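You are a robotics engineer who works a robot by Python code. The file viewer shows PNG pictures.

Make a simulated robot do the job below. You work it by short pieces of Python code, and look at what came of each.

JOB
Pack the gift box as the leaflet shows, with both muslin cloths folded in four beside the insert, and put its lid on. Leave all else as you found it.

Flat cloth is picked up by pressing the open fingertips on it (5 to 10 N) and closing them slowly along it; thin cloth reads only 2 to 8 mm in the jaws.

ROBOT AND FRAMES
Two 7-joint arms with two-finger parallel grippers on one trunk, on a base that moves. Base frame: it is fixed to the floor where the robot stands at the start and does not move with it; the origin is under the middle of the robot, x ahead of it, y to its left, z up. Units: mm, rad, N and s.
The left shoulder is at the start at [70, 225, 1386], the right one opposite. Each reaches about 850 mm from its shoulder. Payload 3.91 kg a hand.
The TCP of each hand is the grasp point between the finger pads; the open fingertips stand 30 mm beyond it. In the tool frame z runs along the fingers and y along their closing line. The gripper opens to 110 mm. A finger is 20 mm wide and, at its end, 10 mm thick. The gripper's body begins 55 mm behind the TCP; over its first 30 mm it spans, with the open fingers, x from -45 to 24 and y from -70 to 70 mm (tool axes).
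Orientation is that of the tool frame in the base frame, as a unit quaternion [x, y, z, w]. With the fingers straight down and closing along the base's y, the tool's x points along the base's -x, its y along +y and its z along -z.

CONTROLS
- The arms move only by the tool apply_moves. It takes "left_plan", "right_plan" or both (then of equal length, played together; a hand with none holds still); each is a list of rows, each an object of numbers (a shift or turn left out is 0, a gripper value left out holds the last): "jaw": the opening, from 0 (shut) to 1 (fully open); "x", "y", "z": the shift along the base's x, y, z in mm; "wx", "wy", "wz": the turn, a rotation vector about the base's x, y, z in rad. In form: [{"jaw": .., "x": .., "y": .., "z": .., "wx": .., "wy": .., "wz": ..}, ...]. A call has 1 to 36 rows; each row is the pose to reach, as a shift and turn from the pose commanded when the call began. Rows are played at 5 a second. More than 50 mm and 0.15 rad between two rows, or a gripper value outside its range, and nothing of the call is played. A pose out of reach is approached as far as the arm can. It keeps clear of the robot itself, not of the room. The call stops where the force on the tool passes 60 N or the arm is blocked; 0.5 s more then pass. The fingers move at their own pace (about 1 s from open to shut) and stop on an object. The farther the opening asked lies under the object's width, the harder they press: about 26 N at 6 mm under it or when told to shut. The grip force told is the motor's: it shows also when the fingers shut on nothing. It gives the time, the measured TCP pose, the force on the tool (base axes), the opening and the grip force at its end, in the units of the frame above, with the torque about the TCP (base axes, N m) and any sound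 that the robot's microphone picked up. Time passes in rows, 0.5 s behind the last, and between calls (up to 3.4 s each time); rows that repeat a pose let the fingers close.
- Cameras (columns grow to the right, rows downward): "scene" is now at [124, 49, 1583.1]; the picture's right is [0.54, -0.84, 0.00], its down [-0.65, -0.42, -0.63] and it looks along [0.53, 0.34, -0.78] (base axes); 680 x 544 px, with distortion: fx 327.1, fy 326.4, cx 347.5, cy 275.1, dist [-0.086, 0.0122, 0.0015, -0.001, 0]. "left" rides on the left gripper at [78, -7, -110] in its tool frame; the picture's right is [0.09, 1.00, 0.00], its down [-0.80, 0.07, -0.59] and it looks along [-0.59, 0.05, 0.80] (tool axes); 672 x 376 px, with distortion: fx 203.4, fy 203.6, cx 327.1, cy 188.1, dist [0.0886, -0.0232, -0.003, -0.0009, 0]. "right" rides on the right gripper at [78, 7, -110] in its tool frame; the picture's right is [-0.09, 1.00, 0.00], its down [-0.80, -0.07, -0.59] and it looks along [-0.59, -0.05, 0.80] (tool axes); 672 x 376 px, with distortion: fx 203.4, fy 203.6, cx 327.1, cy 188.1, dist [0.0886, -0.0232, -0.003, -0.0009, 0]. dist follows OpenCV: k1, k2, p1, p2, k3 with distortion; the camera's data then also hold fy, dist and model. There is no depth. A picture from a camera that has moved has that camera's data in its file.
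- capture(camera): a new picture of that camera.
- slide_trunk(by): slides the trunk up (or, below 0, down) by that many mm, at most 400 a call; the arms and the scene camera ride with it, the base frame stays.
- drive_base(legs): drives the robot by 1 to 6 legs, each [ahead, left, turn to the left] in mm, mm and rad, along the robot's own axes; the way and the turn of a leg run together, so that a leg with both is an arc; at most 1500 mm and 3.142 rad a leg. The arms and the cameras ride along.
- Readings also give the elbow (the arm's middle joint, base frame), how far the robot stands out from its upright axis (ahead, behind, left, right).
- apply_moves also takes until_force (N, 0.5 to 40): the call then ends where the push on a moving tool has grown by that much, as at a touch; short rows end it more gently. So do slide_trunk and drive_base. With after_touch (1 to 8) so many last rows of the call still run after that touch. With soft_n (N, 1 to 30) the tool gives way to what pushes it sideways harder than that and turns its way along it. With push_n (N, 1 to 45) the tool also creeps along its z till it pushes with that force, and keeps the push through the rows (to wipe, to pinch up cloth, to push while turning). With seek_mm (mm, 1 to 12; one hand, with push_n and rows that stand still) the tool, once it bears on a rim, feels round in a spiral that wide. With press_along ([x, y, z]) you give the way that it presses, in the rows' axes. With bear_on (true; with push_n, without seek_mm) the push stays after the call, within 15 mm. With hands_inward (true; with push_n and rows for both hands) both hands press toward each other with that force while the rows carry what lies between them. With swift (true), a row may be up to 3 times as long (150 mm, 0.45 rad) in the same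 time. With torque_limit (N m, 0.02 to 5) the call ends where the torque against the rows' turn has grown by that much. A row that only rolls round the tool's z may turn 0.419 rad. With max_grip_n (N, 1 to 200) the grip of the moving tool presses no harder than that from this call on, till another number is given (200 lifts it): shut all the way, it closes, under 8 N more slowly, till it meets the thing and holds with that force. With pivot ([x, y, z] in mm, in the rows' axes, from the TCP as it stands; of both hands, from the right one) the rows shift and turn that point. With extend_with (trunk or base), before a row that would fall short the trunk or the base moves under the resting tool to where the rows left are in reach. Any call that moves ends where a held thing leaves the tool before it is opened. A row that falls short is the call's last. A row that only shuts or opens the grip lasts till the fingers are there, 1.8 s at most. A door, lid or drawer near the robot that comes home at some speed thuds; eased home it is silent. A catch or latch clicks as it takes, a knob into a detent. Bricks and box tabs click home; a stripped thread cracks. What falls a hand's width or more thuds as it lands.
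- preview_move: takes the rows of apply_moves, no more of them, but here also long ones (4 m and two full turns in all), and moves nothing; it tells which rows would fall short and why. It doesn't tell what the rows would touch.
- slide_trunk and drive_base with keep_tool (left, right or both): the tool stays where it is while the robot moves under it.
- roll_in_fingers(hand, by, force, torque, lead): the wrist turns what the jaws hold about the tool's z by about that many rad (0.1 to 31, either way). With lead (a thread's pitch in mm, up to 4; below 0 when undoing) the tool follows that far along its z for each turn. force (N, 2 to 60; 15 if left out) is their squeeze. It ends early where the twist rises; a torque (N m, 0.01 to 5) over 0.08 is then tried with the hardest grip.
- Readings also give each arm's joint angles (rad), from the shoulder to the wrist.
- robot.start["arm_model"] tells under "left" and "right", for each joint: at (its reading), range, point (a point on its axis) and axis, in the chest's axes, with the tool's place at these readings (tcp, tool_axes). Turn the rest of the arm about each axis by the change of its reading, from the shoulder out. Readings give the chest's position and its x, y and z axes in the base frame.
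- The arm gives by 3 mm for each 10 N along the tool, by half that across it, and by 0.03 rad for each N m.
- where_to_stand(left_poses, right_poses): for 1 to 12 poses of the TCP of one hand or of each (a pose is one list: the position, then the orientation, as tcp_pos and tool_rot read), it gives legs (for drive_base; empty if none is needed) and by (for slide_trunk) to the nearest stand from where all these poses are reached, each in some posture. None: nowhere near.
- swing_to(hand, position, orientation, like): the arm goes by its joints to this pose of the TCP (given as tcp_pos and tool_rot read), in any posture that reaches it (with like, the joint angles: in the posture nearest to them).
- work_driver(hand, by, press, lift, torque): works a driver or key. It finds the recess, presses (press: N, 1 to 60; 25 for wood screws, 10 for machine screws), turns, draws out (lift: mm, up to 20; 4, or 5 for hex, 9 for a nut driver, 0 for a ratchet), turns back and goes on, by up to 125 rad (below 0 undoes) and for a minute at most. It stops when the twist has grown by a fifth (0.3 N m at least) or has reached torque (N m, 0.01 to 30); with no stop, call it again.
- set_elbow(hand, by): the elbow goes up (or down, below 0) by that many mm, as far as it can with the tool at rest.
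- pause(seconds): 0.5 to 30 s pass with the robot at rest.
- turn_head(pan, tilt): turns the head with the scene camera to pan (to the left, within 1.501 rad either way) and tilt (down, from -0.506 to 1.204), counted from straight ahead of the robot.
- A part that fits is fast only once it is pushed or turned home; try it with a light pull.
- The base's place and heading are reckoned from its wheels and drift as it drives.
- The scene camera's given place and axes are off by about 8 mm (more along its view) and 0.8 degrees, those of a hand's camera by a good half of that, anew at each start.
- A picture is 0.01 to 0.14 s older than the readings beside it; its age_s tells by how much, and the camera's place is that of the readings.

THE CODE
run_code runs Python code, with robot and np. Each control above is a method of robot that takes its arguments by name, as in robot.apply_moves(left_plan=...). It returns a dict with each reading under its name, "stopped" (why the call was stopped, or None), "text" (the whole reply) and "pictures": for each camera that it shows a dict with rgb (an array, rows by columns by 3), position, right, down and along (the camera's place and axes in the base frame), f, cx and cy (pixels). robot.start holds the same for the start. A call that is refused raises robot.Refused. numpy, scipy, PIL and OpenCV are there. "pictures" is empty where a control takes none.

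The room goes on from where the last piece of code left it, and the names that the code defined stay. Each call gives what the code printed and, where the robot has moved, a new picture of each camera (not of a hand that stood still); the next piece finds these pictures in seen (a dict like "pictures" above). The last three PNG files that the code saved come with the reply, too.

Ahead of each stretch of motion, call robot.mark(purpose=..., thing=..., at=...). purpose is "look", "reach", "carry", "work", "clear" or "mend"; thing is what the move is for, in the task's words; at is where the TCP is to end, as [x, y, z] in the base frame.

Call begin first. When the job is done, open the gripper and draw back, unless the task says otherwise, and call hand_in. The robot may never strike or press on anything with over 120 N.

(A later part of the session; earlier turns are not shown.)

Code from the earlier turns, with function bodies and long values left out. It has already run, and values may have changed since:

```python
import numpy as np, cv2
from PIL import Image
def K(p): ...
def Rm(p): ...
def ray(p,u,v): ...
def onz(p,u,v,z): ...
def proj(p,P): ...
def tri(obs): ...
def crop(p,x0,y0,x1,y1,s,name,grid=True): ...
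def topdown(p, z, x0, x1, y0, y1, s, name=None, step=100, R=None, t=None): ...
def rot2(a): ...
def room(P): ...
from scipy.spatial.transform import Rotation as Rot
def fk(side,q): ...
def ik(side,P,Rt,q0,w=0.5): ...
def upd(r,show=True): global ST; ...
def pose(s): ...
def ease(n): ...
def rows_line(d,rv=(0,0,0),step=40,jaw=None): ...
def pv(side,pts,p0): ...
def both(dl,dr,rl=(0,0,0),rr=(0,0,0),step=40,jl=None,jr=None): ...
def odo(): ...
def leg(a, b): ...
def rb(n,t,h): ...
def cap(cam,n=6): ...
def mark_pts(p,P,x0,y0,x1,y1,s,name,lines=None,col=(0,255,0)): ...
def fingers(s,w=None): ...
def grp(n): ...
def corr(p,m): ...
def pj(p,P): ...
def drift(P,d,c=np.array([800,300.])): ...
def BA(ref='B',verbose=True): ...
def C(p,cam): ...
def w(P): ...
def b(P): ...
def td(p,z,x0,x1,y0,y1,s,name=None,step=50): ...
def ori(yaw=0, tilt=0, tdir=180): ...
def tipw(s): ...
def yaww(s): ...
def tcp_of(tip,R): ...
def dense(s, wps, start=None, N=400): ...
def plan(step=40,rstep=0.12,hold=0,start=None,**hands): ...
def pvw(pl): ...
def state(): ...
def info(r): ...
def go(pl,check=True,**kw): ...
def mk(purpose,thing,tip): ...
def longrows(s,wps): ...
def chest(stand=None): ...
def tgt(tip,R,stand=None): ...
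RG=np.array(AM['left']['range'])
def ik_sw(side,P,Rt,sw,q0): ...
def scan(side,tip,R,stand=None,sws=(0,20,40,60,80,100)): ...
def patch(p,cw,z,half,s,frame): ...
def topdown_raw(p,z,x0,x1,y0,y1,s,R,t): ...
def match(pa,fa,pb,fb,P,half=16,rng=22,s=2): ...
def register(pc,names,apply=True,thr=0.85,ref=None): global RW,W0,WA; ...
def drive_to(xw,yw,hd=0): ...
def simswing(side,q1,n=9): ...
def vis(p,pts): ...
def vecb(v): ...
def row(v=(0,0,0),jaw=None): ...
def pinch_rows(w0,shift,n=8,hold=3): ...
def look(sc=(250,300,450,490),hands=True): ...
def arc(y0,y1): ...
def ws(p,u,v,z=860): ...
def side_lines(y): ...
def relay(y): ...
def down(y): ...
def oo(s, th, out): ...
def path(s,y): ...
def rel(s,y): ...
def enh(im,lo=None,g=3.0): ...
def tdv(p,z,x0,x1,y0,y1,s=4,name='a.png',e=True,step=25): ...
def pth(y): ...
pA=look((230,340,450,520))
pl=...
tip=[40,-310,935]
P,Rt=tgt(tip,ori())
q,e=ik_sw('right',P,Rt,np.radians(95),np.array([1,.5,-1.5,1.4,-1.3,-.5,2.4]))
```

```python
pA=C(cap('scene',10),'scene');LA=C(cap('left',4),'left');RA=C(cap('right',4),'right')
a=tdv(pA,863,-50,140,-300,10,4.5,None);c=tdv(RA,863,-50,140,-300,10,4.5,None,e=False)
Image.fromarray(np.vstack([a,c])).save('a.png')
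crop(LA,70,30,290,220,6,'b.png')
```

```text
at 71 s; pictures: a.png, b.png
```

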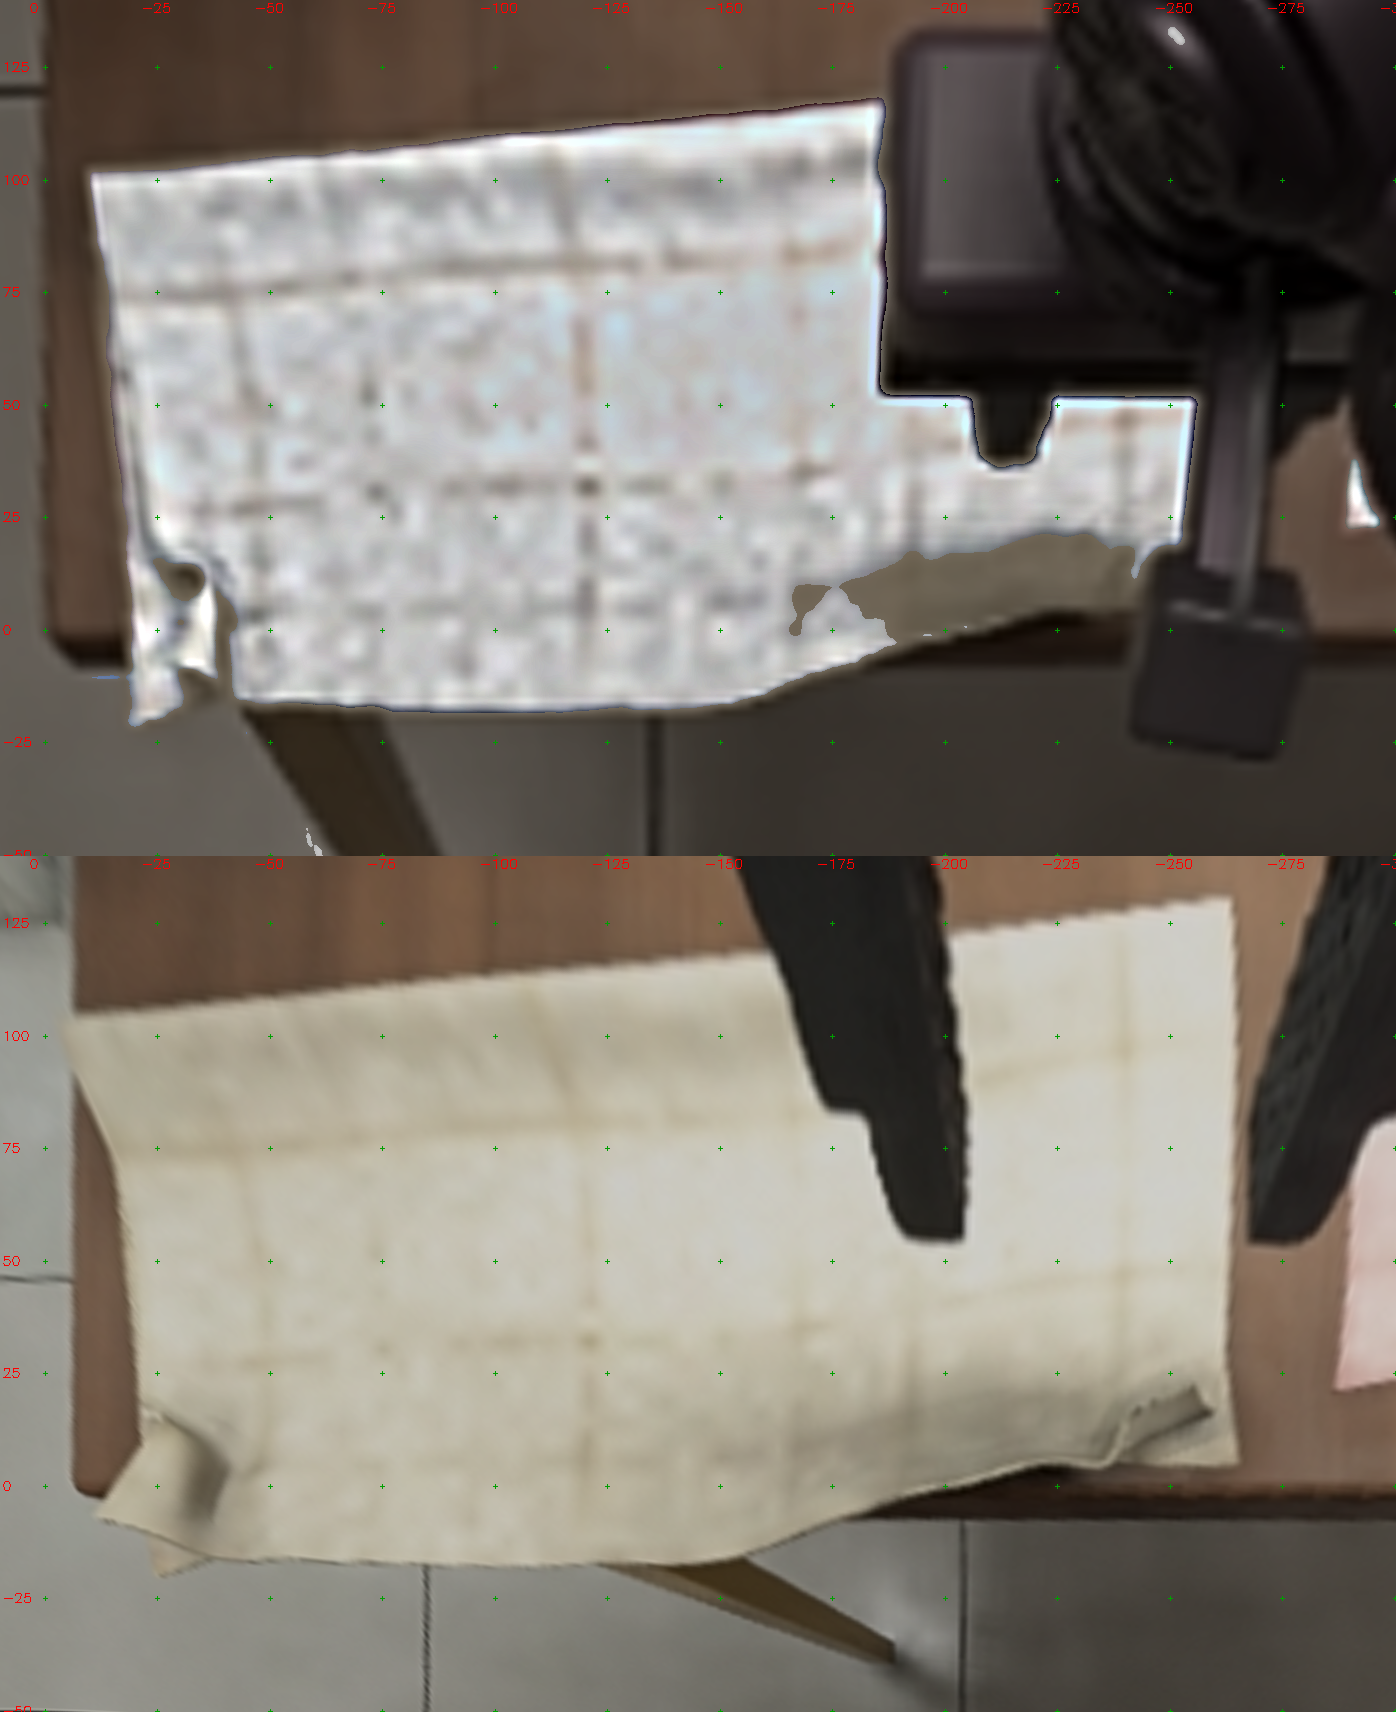

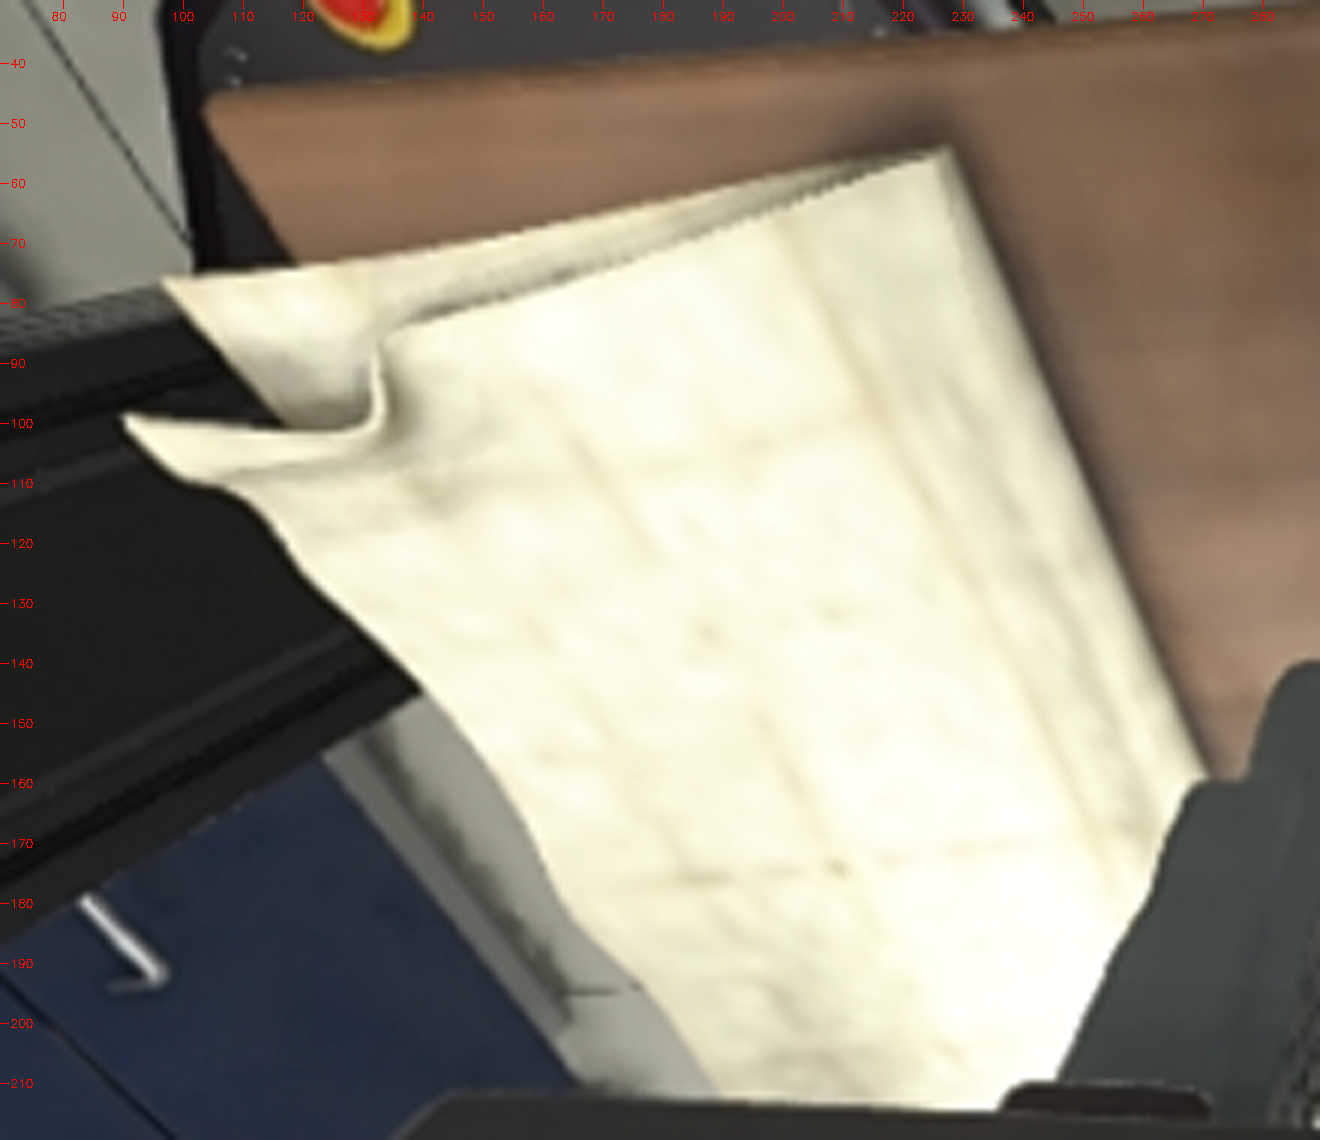

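```python
RN=ori(4,7,184);RF=ori(-176,7,4)
tip=[8,-190,925];P,Rt=tgt(tip,RN);q,e=ik_sw('right',P,Rt,np.radians(95),np.array([1,.5,-1.5,1.4,-1.3,-.5,2.4]));print(q,e);simswing('right',q,5)
mk("reach","cream muslin cloth, near end of its mid-line",tip)
try: info(robot.swing_to(hand='right',position=tcp_of(tip,RN).tolist(),orientation=RN.as_quat().tolist(),like=q.tolist()))
except robot.Refused as ex: print(ex)
```

```text
[ 1.21  0.42 -1.83  1.96 -1.29 -0.57  3.  ] 6.516590200896205
   tip [  21. -235.  934.] z [-0.01  0.  ] cam [ -68. -235. 1075.] elb [-306. -350. 1091.]
   tip [ 106.  -80. 1037.] z [0.44 0.26] cam [ -36. -118. 1115.] elb [-199. -378. 1087.]
   tip [  60.   18. 1065.] z [0.44 0.51] cam [ -76.  -63. 1118.] elb [-101. -409. 1123.]
   tip [  3. -18. 992.] z [0.25 0.44] cam [-112. -102. 1078.] elb [ -25. -441. 1191.]
   tip [  11. -191.  923.] z [0.12 0.02] cam [ -95. -201. 1051.] elb [  17. -476. 1280.]
t 73.8 stopped: None []
  left tip [174.45 -68.63 941.9 ] yaw -100.24 tilt 0.4 F [ 0.73 -0.04  0.1 ] w 40.7 g 0.0 q [1.539, 0.323, -2.019, 1.48, -1.105, 0.002, 0.993]
  right tip [   8.53 -189.94  924.62] yaw 3.78 tilt 6.9 F [-0.54 -0.66  0.2 ] w 39.9 g 0.0 q [1.114, 0.433, -1.719, 1.976, -1.4, -0.641, 3.021]
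at 74 s; pictures: scene, right
```

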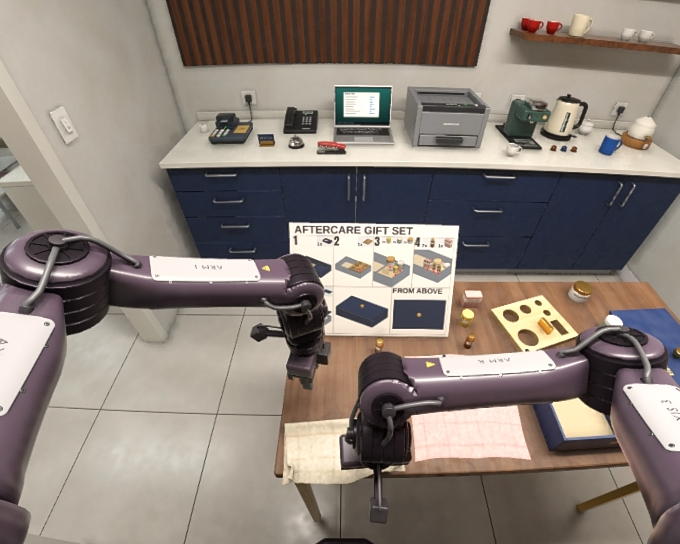

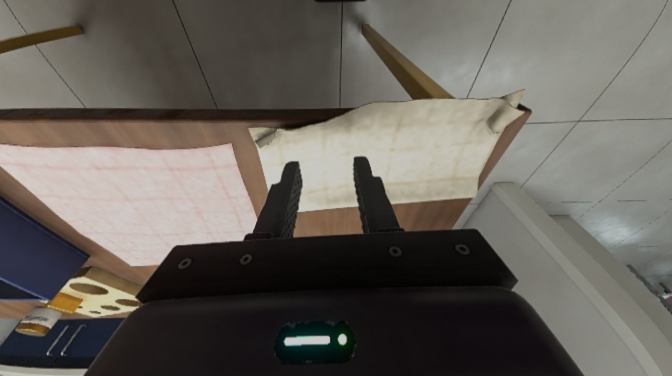

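```python
for lean,yw in[(5,6),(7,6),(7,10),(9,10),(10,14)]:
    RN=ori(yw,lean,185);RF=ori(-175,lean,5)
    pl=plan(step=30,left=[([135,-115,915],ori(-150,lean,5),44),([103,-137,890],RF,44),([101,-137,868],RF,44)],right=[([10,-165,910],RN,44),([15,-143,890],RN,44),([16,-143,868],RN,44)])
    print(lean,yw,len(pl['left_plan']),pvw(pl)[:400])
```

```text
5 6 13 every row is in reach
7 6 13 every row is in reach
7 10 13 every row is in reach
9 10 13 every row is in reach
10 14 13 every row is in reach
at 74 s; pictures: scene
```

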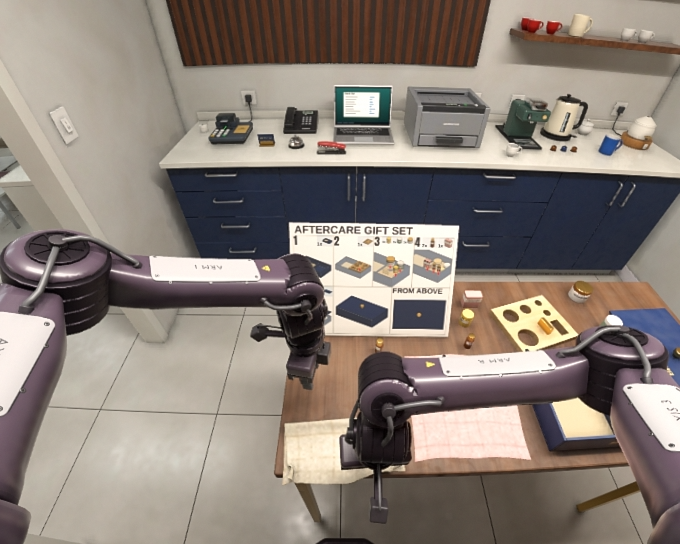

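```python
RN=ori(7,7,185);RF=ori(-175,7,5)
for xf in(90,80,70,50):
    pl=plan(step=30,left=[([135,-115,915],ori(-150,7,5),44),([xf+2,-137,890],RF,44),([xf,-137,868],RF,44)],right=[([10,-165,910],RN,44),([15,-143,890],RN,44),([16,-143,868],RN,44)])
    print(xf,pvw(pl)[:200].replace('\n',' '))
def pair(c,z,ang,half=42,lean=7,tilt=0):
    # ang: direction (deg) from the right hand to the left hand
    u=np.array([np.cos(np.radians(ang)),np.sin(np.radians(ang))]);c=np.array(c,float)
    T=Rot.from_rotvec(vecb([0,-1,0])*np.radians(tilt))
    return ([*(c+u*half),z],T*ori(ang-180,lean,ang)),([*(c-u*half),z],T*ori(ang,lean,ang+180))
seq=[pair([57,-140],890,5),pair([57,-140],864,5),pair([60,-140],930,7),pair([70,-140],990,15),pair([100,-150],1030,45),pair([150,-200],1050,90)]
print(pvw(dict(left_plan=longrows('left',[s[0] for s in seq]),right_plan=longrows('right',[s[1] for s in seq]))))
```

```text
90 every row is in reach
80 every row is in reach
70 every row is in reach
50 left hand would fall short: row 11, 12 (row 11: the arm would meet the other arm; short by 10.0 mm and 0.035 rad; another posture of the arm reaches the last pose; with extend_with the robot looks for
every row is in reach
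at 74 s; pictures: scene
```

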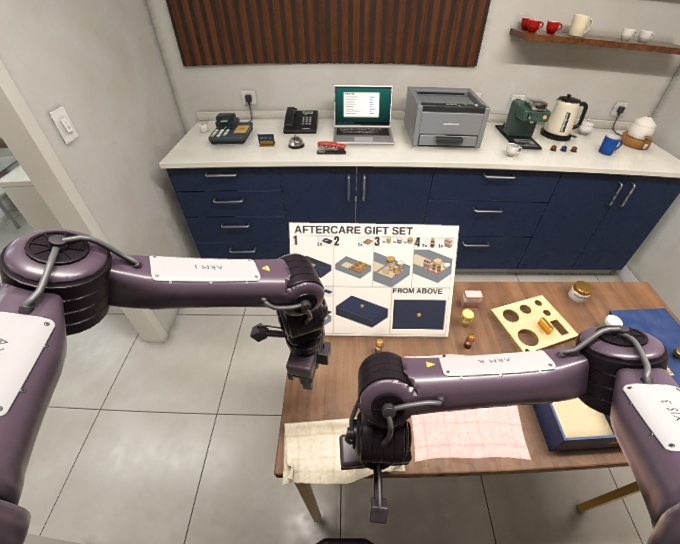

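```python
mk("reach","cream muslin cloth, its mid-line",[58,-139,866])
pl=plan(step=28,hold=1,left=[([135,-115,915],ori(-150,7,5),46),([101,-136.5,890],RF,46),([99,-136.5,869],RF,46)],right=[([10,-165,910],RN,46),([14,-142,890],RN,46),([15,-142,869],RN,46)])
go(pl)
mk("work","pinch up the cream muslin cloth along its mid-line",[58,-139,863])
r=go(dict(left_plan=[row()]*3,right_plan=[row()]*3),check=False,push_n=7)
```

```text
t 77.1 stopped: None ["left joints allow a turn about the tool's z of: [0.0, -2.618]", "right joints allow a turn about the tool's z of: [0.0, -2.793]"]
  left tip [  98.91 -138.41  868.62] yaw -174.95 tilt 7.0 F [ 0.19  0.25 -0.6 ] w 45.8 g 0.0 q [1.48, 0.03, -2.264, 1.381, -0.88, 0.148, -0.079]
  right tip [  15.68 -140.47  867.52] yaw 7.41 tilt 6.9 F [-0.03  0.22  0.1 ] w 46.1 g 0.0 q [1.08, 0.243, -1.843, 1.707, -1.204, -0.646, 2.857]
t 78.2 stopped: None ["left joints allow a turn about the tool's z of: [0.0, -2.618]", "right joints allow a turn about the tool's z of: [0.175, -2.793]"]
  left tip [  97.95 -137.59  862.41] yaw -174.83 tilt 6.8 F [-0.44  0.89  4.7 ] w 45.8 g 0.1 q [1.466, 0.024, -2.271, 1.367, -0.873, 0.143, -0.084]
  right tip [  16.29 -141.46  863.82] yaw 7.42 tilt 6.9 F [-0.22 -0.35  5.4 ] w 46.1 g 0.1 q [1.073, 0.243, -1.848, 1.691, -1.185, -0.648, 2.838]
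at 78 s; pictures: scene, right, left
```

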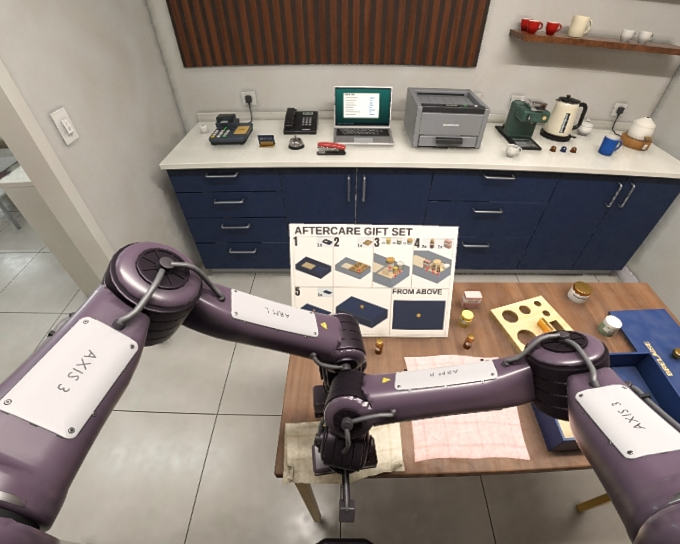

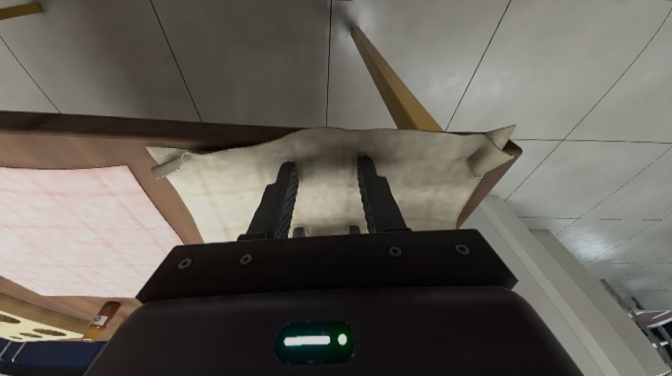

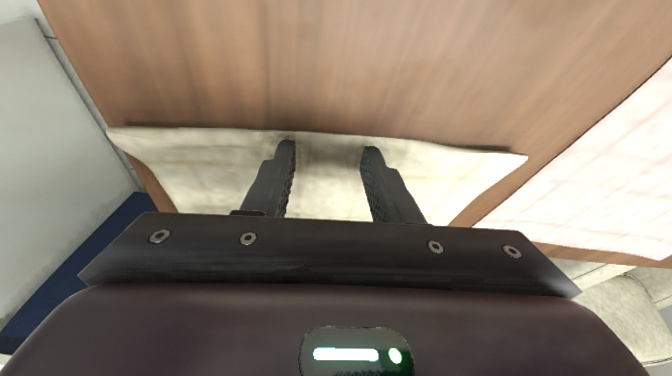

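```python
pr=[row()]*2+pinch_rows(46,[0,0,0],9,3)
r=go(dict(left_plan=pr,right_plan=pr),check=False,push_n=8)
pA=look((230,340,450,520))
```

```text
t 84.7 stopped: None ["left joints allow a turn about the tool's z of: [0.0, -2.618]", "right joints allow a turn about the tool's z of: [0.175, -2.618]"]
  left tip [  98.4  -138.93  862.92] yaw -175.16 tilt 7.0 F [-1.52 -0.12  7.1 ] w 3.3 g 25.7 q [1.464, 0.023, -2.267, 1.36, -0.874, 0.148, -0.094]
  right tip [  16.55 -141.12  863.23] yaw 7.40 tilt 7.1 F [1.2  0.44 8.4 ] w 3.2 g 26.3 q [1.07, 0.237, -1.841, 1.684, -1.192, -0.649, 2.836]
at 85 s; pictures: scene, right, left, a.png, b.png
```

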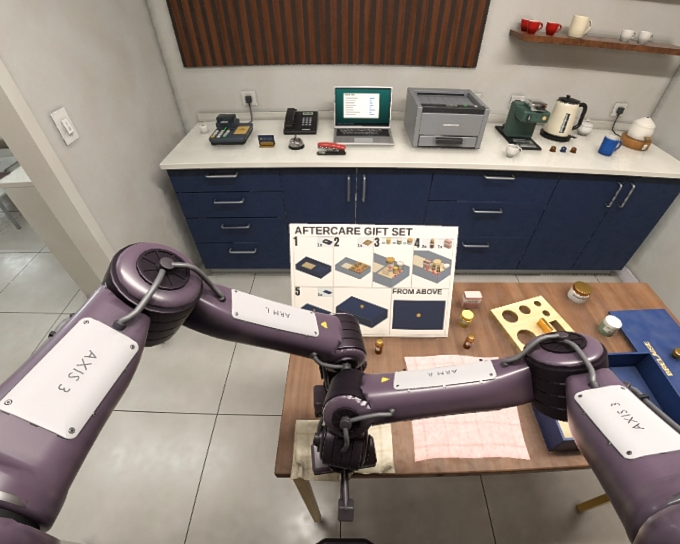

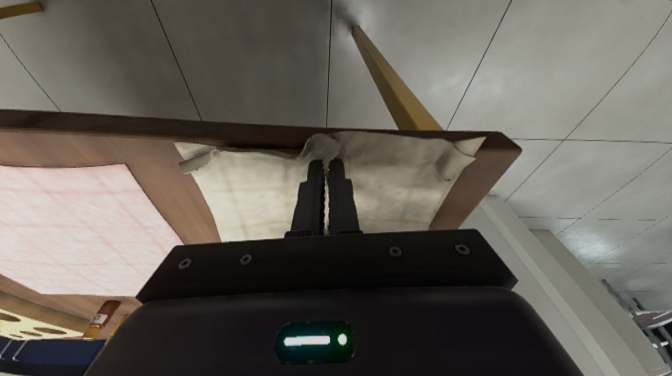

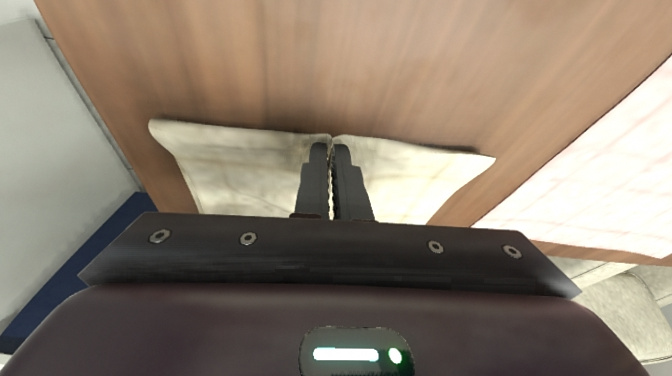

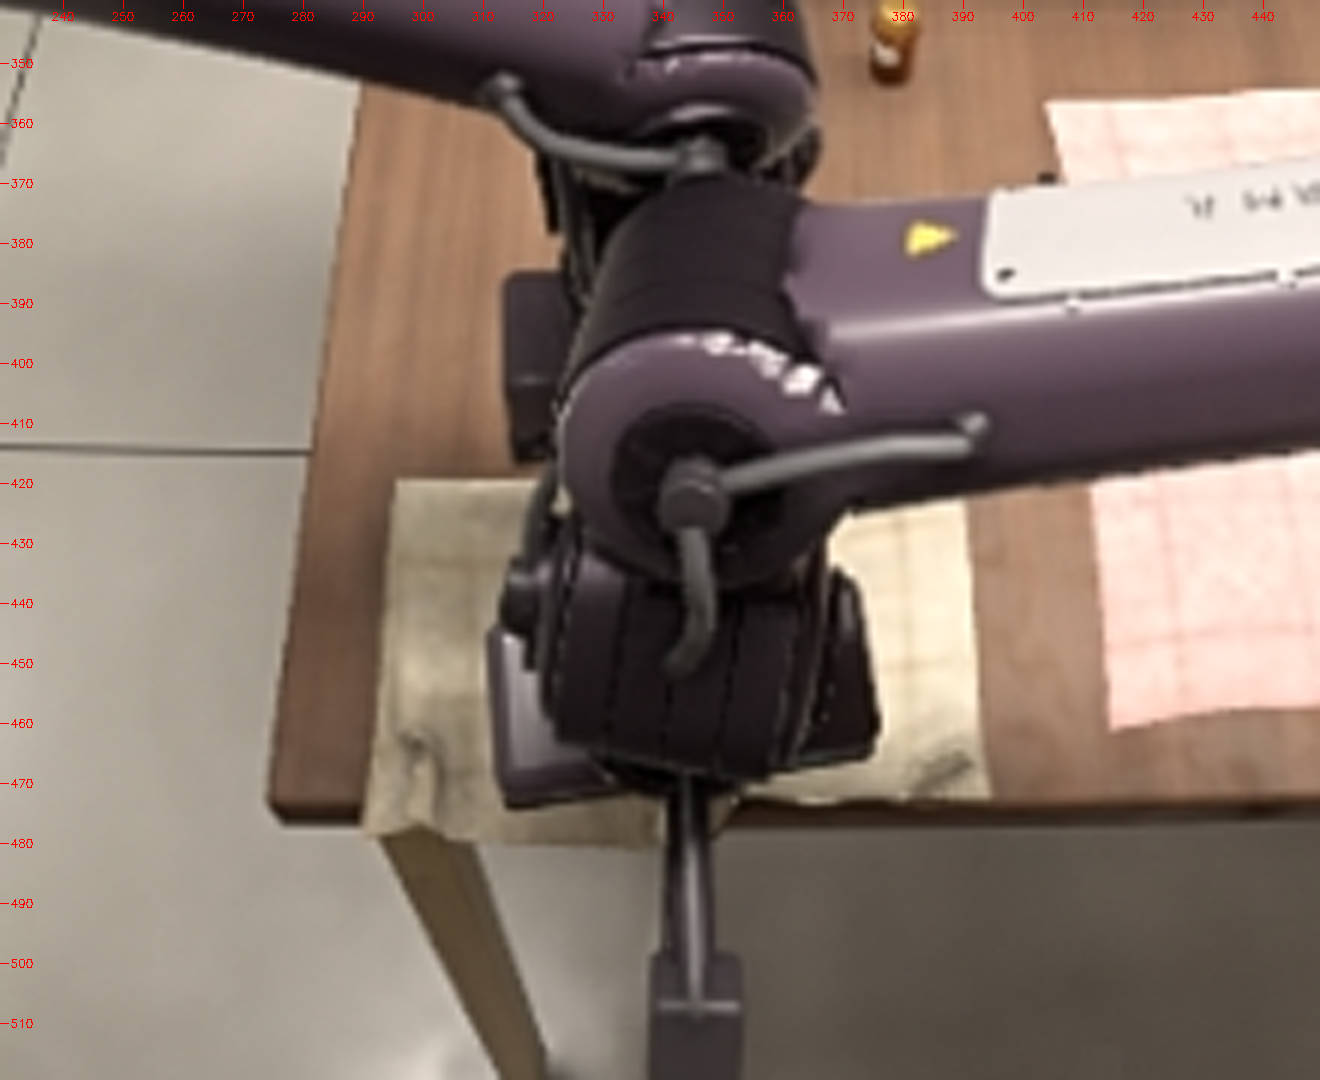

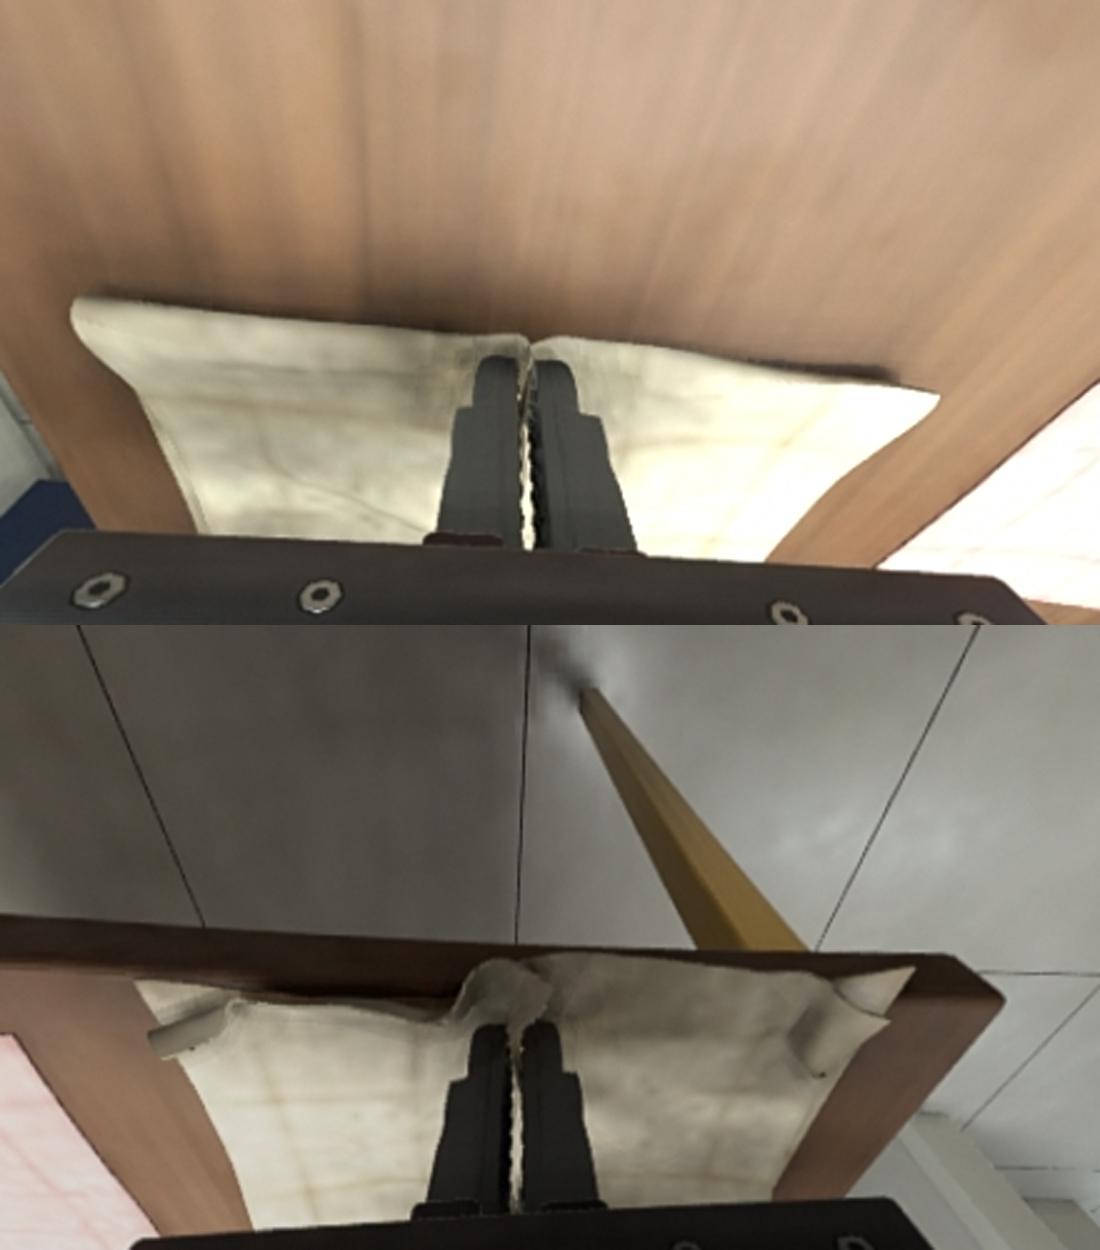

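```python
def pairplan(seq,**kw): return plan(left=[s[0] for s in seq],right=[s[1] for s in seq],**kw)
mk("work","fold the cream muslin cloth in four",[75,-140,985])
go(pairplan([pair([60,-140],895,3,41),pair([68,-140],945,5,41),pair([75,-140],985,8,41)],step=22))
pA=look((230,340,450,520))
```

```text
Traceback (most recent call last):
  File "code52", line 4, in <module>
    go(pairplan([pair([60,-140],895,3,41),pair([68,-140],945,5,41),pair([75,-140],985,8,41)],step=22))
    ~~^^^^^^^^^^^^^^^^^^^^^^^^^^^^^^^^^^^^^^^^^^^^^^^^^^^^^^^^^^^^^^^^^^^^^^^^^^^^^^^^^^^^^^^^^^^^^^^^
  File "code21", line 52, in go
    if 'every row is in reach' not in t: raise RuntimeError(t)
                                         ^^^^^^^^^^^^^^^^^^^^^
RuntimeError: right hand would fall short: row 5, 6, 7 (row 5: joint 5, 7 at its end (1 is at the shoulder); short by 11.0 mm and 0.0 rad; another posture of the arm reaches the last pose; with extend_with the robot looks for a place from which the rows are in reach)
at 85 s; pictures: scene
```

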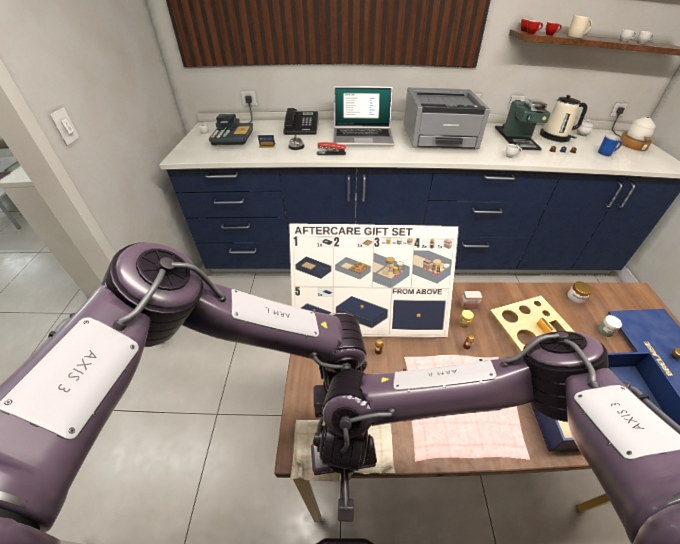

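```python
ok=None
for a1,a2,a3,x3 in[(4,12,20,80),(5,16,28,90),(6,20,35,100)]:
    pl=pairplan([pair([60,-140],895,a1,41),pair([(60+x3)/2,-142],945,a2,41),pair([x3,-146],985,a3,41)],step=22)
    t=pvw(pl);print(a3,t[:160])
    if 'every row' in t: ok=pl;break
if ok:
    mk("work","fold the cream muslin cloth in four",[x3,-146,985]);go(ok);pA=look((230,340,450,520))
```

```text
20 every row is in reach
t 86.6 stopped: None ["left joints allow a turn about the tool's z of: [1.745, -2.618]", "right joints allow a turn about the tool's z of: [0.175, -2.793]"]
  left tip [ 118.16 -130.52  980.64] yaw -159.91 tilt 7.3 F [-2.07 -1.73 -0.1 ] w 3.3 g 26.6 q [1.648, 0.208, -2.032, 1.578, -1.112, 0.194, 0.157]
  right tip [  42.04 -161.93  980.62] yaw 19.76 tilt 6.9 F [2.25 1.35 0.2 ] w 3.3 g 26.1 q [1.45, 0.335, -1.836, 1.988, -1.297, -0.344, 2.852]
at 88 s; pictures: scene, right, left, a.png, b.png
```

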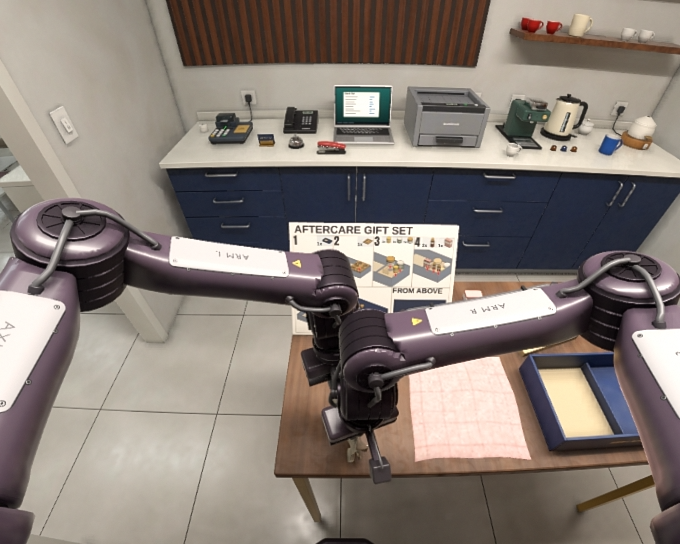

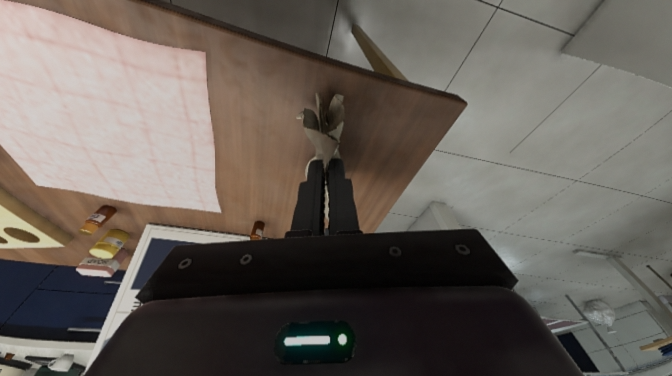

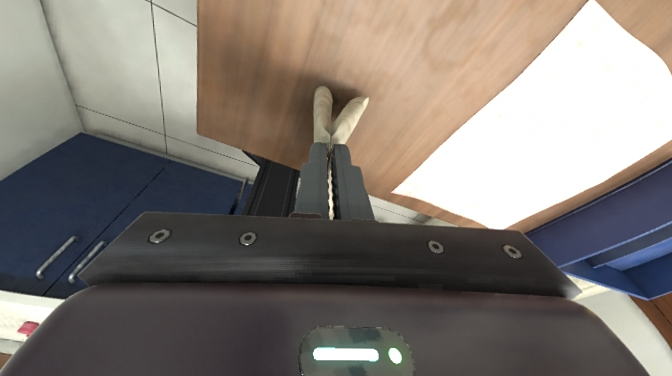

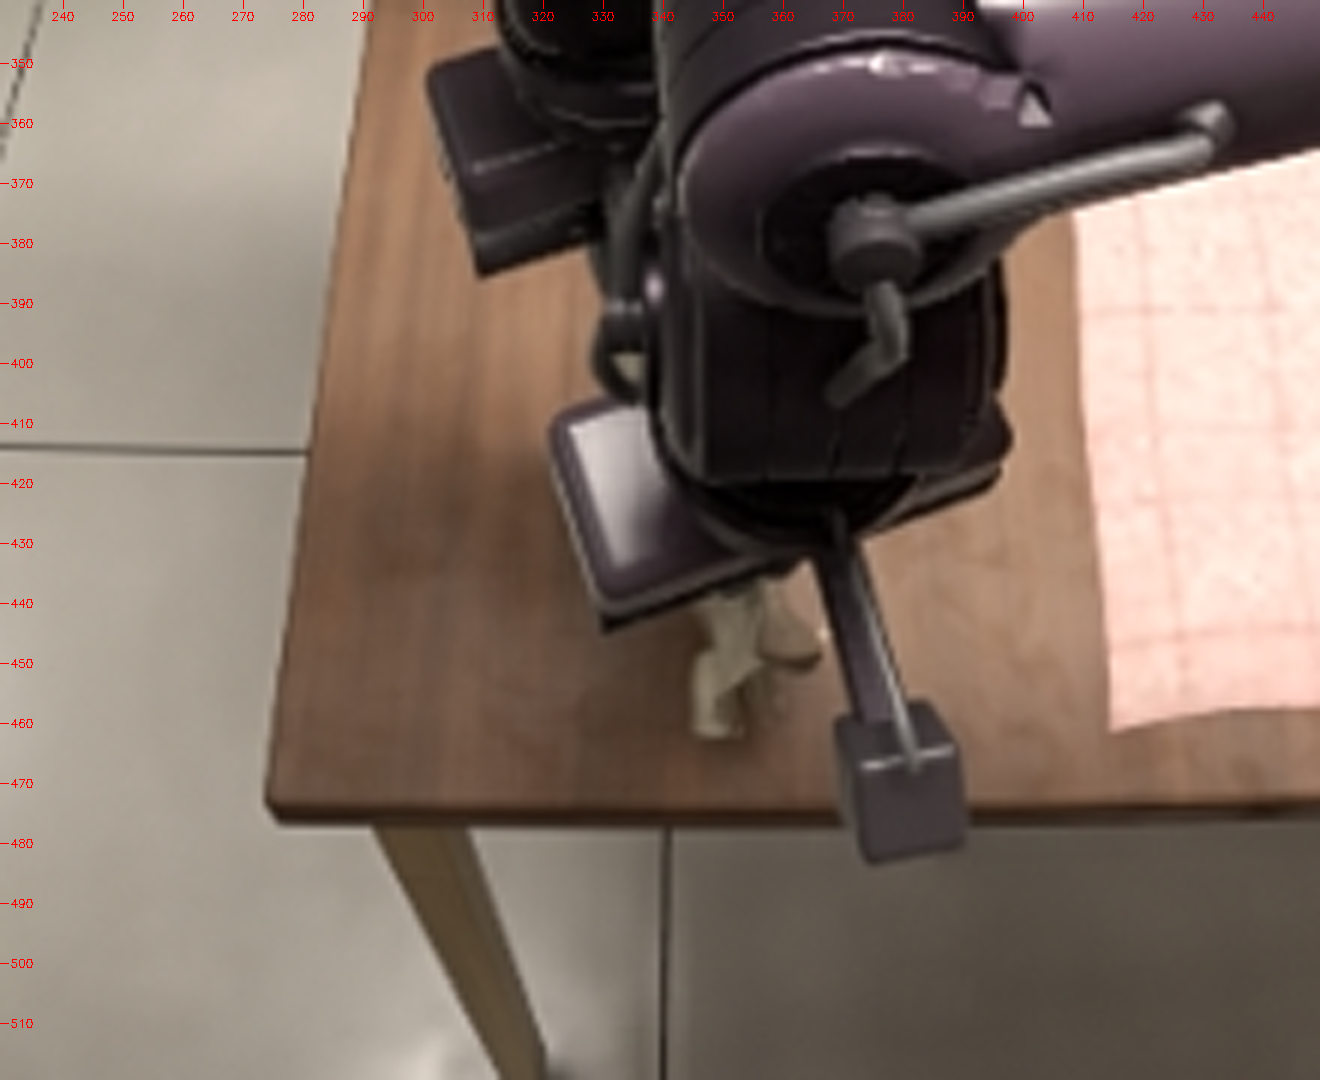

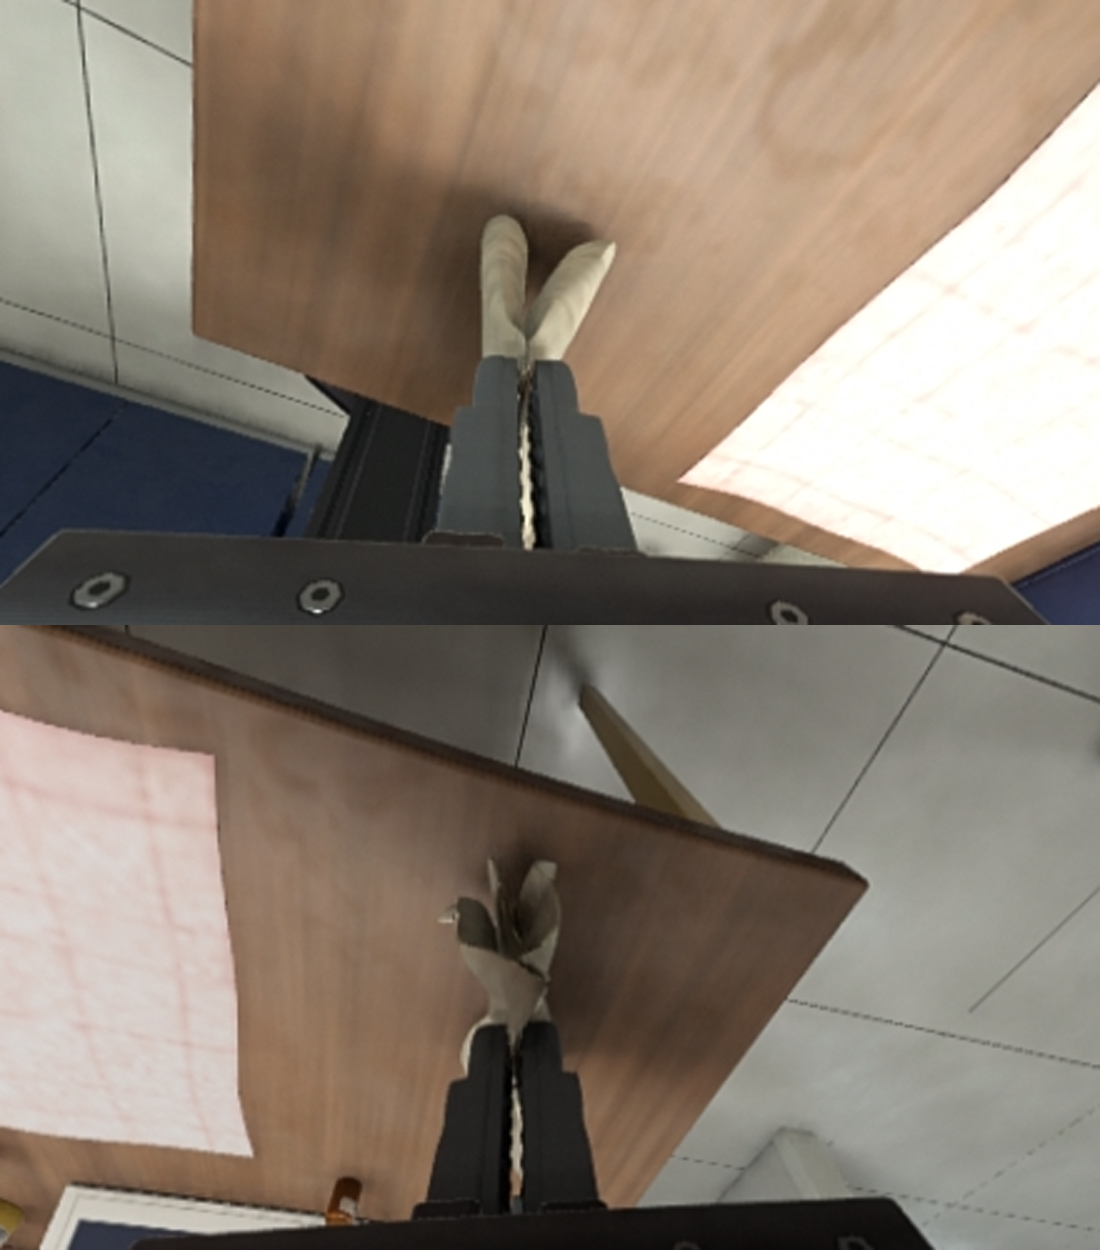

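```python
def best(side,tip,R,stand,sws=(70,85,100,115)):
    P,Rt=tgt(tip,R,stand);out=[]
    for sw in sws:
        q,e=ik_sw(side,P,Rt,np.radians(sw),np.array([1,.4,-1.5,1.3,-1.2,-.4,1.5]))
        out.append((np.min(np.minimum(q-RG[:,0],RG[:,1]-q)) if e<1 else -e,sw,q))
    m=max(out,key=lambda o:o[0]);return 'margin %.2f sw %d %s'%m
for st in[(-312,-540,0,1384),(-290,-545,0,1400)]:
    print(st)
    for nm,(l,r_) in dict(boxhi=pair([212,-672],1045,90,40),boxmid=pair([205,-672],975,90,40,7,12),boxlo=pair([80,-672],878,90,40,7,12),pinkhi=pair([200,-430],990,90,100,0),pinklo=pair([147,-417],861,90,100,0),pink2=pair([130,-425],862,180,42),pink2hi=pair([130,-440],985,160,42)).items():
        print(' ',nm,'L',best('left',*l,st),'| R',best('right',*r_,st))
```

```text
(-312, -540, 0, 1384)
  boxhi L margin 0.17 sw 115 [ 1.57 -0.08 -1.76  1.03 -1.3   0.15  1.13] | R margin 0.26 sw 115 [ 1.7   0.66 -1.92  1.55 -1.21  0.19  0.9 ]
  boxmid L margin 0.38 sw 115 [ 1.51 -0.03 -1.92  1.25 -1.04 -0.12  1.28] | R margin 0.53 sw 115 [ 1.61  0.74 -2.04  1.72 -0.91 -0.13  0.93]
  boxlo L margin 0.42 sw 100 [ 1.23  0.02 -1.95  1.47 -0.99 -0.49  1.38] | R margin 0.59 sw 100 [ 1.1   0.93 -1.82  1.92 -0.79 -0.54  0.76]
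  pinkhi L margin 0.24 sw 115 [ 1.57  0.67 -1.91  1.52 -1.23  0.02  0.85] | R margin 0.17 sw 115 [ 1.51  0.06 -1.85  1.18 -1.29  0.05  1.13]
  pinklo L margin 0.47 sw 115 [ 1.29  0.7  -1.95  1.48 -1.   -0.16  0.77] | R margin 0.39 sw 115 [ 1.29 -0.01 -2.01  1.11 -1.07 -0.07  1.17]
  pink2 L margin 0.38 sw 100 [ 1.15  0.58 -1.85  1.71 -1.04 -0.52  2.62] | R margin -4.19 sw 70 [ 0.9  -0.4  -0.66  0.27 -0.96 -1.11 -1.56]
  pink2hi L margin 0.40 sw 115 [ 1.66  0.61 -2.06  2.02 -1.07 -0.22  2.57] | R margin 0.11 sw 115 [ 1.45 -0.16 -1.8   0.92 -1.35  0.15 -0.12]
(-290, -545, 0, 1400)
  boxhi L margin 0.23 sw 115 [ 1.58 -0.03 -1.81  1.17 -1.23  0.14  1.23] | R margin 0.30 sw 115 [ 1.69  0.68 -1.95  1.64 -1.16  0.15  0.96]
  boxmid L margin 0.40 sw 115 [ 1.5  -0.   -1.96  1.34 -1.01 -0.16  1.33] | R margin 0.50 sw 115 [ 1.59  0.75 -2.07  1.77 -0.87 -0.19  0.96]
  boxlo L margin 0.43 sw 85 [ 1.04  0.09 -1.79  1.48 -1.04 -0.67  1.24] | R margin 0.59 sw 85 [ 0.69  0.96 -1.41  1.92 -0.84 -0.68  0.58]
  pinkhi L margin 0.28 sw 115 [ 1.56  0.72 -1.94  1.6  -1.19 -0.02  0.88] | R margin 0.22 sw 115 [ 1.5   0.07 -1.89  1.26 -1.25  0.03  1.21]
  pinklo L margin 0.51 sw 115 [ 1.25  0.73 -1.96  1.52 -0.95 -0.21  0.77] | R margin 0.38 sw 115 [ 1.27 -0.02 -2.05  1.15 -1.03 -0.09  1.22]
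  pink2 L margin 0.38 sw 100 [ 1.12  0.6  -1.89  1.74 -0.98 -0.56  2.62] | R margin -2.63 sw 70 [ 0.87 -0.4  -0.76  0.29 -1.   -1.05 -1.46]
  pink2hi L margin 0.42 sw 115 [ 1.63  0.63 -2.11  2.07 -1.04 -0.28  2.59] | R margin 0.18 sw 115 [ 1.44 -0.15 -1.85  1.02 -1.29  0.15 -0.03]
at 88 s; pictures: none, as the robot has not moved
```

```python
pl=pairplan([pair([105,-170],1020,40,40),pair([145,-215],1045,66,40),pair([185,-270],1055,90,40)],step=32)
mk("carry","cream muslin cloth to the gift box",[200,-672,1055]);go(pl)
drive_to(-298,-545)
pA=cap('scene',6);pAc=C(pA,'scene')
register(pAc,['pinkNL','pinkNR','pinkFL','pinkFR','hbig','hgreen','hyel','hv1','hv2','insFL','insFR','tabNL','lidFL','lidFR','lidNR','tabFR','boxNRt','boxNLt','leafBL']);state()
```

```text
t 91.5 stopped: None ["left joints allow a turn about the tool's z of: [2.793, -1.745]", "right joints allow a turn about the tool's z of: [2.094, -2.793]"]
  left tip [ 184.48 -231.91 1056.6 ] yaw -89.74 tilt 6.6 F [ 0.13 -0.25  0.8 ] w 3.3 g 25.8 q [1.66, -0.002, -1.812, 1.271, -1.25, 0.178, 1.306]
  right tip [ 183.22 -306.25 1055.93] yaw 90.07 tilt 7.1 F [ 0.47 -1.11  0.4 ] w 3.3 g 26.1 q [1.798, 0.693, -1.991, 1.723, -1.166, 0.19, 1.025]
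t 94.6 stopped: None []
  left tip [ 198.55 -627.84 1057.61] yaw -89.24 tilt 6.8 F [ 0.04  0.73 -0.2 ] w 3.3 g 26.1 q [1.66, 0.002, -1.81, 1.274, -1.25, 0.178, 1.306]
  right tip [ 197.68 -702.9  1056.42] yaw 90.74 tilt 7.0 F [-0.6   0.41  0.3 ] w 3.3 g 25.4 q [1.798, 0.693, -1.99, 1.723, -1.166, 0.19, 1.023]
robot [-300.25 -542.54] 0.01431773024527446
shift [-0.18  6.65] deg 0.41 {'pinkNL': [-0.3, -0.2], 'pinkFL': [-0.2, 0.1], 'pinkFR': [0.5, -0.1], 'insFL': [-0.2, -0.4], 'lidFL': [4.4, -1.2], 'lidFR': [-0.3, 0.3], 'lidNR': [-0.2, 2.2], 'boxNRt': [0.4, 0.4], 'boxNLt': [-0.2, 0.1], 'leafBL': [-0.1, -0.2]}
  left tip [ 198.79 -634.26 1057.61] yaw -89.64 tilt 6.8 F [ 0.04  0.73 -0.2 ] w 3.3 g 26.1 q [1.66, 0.002, -1.81, 1.274, -1.25, 0.178, 1.306]
  right tip [ 197.39 -709.3  1056.42] yaw 90.33 tilt 7.0 F [-0.6   0.42  0.3 ] w 3.3 g 25.4 q [1.798, 0.693, -1.99, 1.723, -1.166, 0.19, 1.023]
at 95 s; pictures: scene, right, left
```

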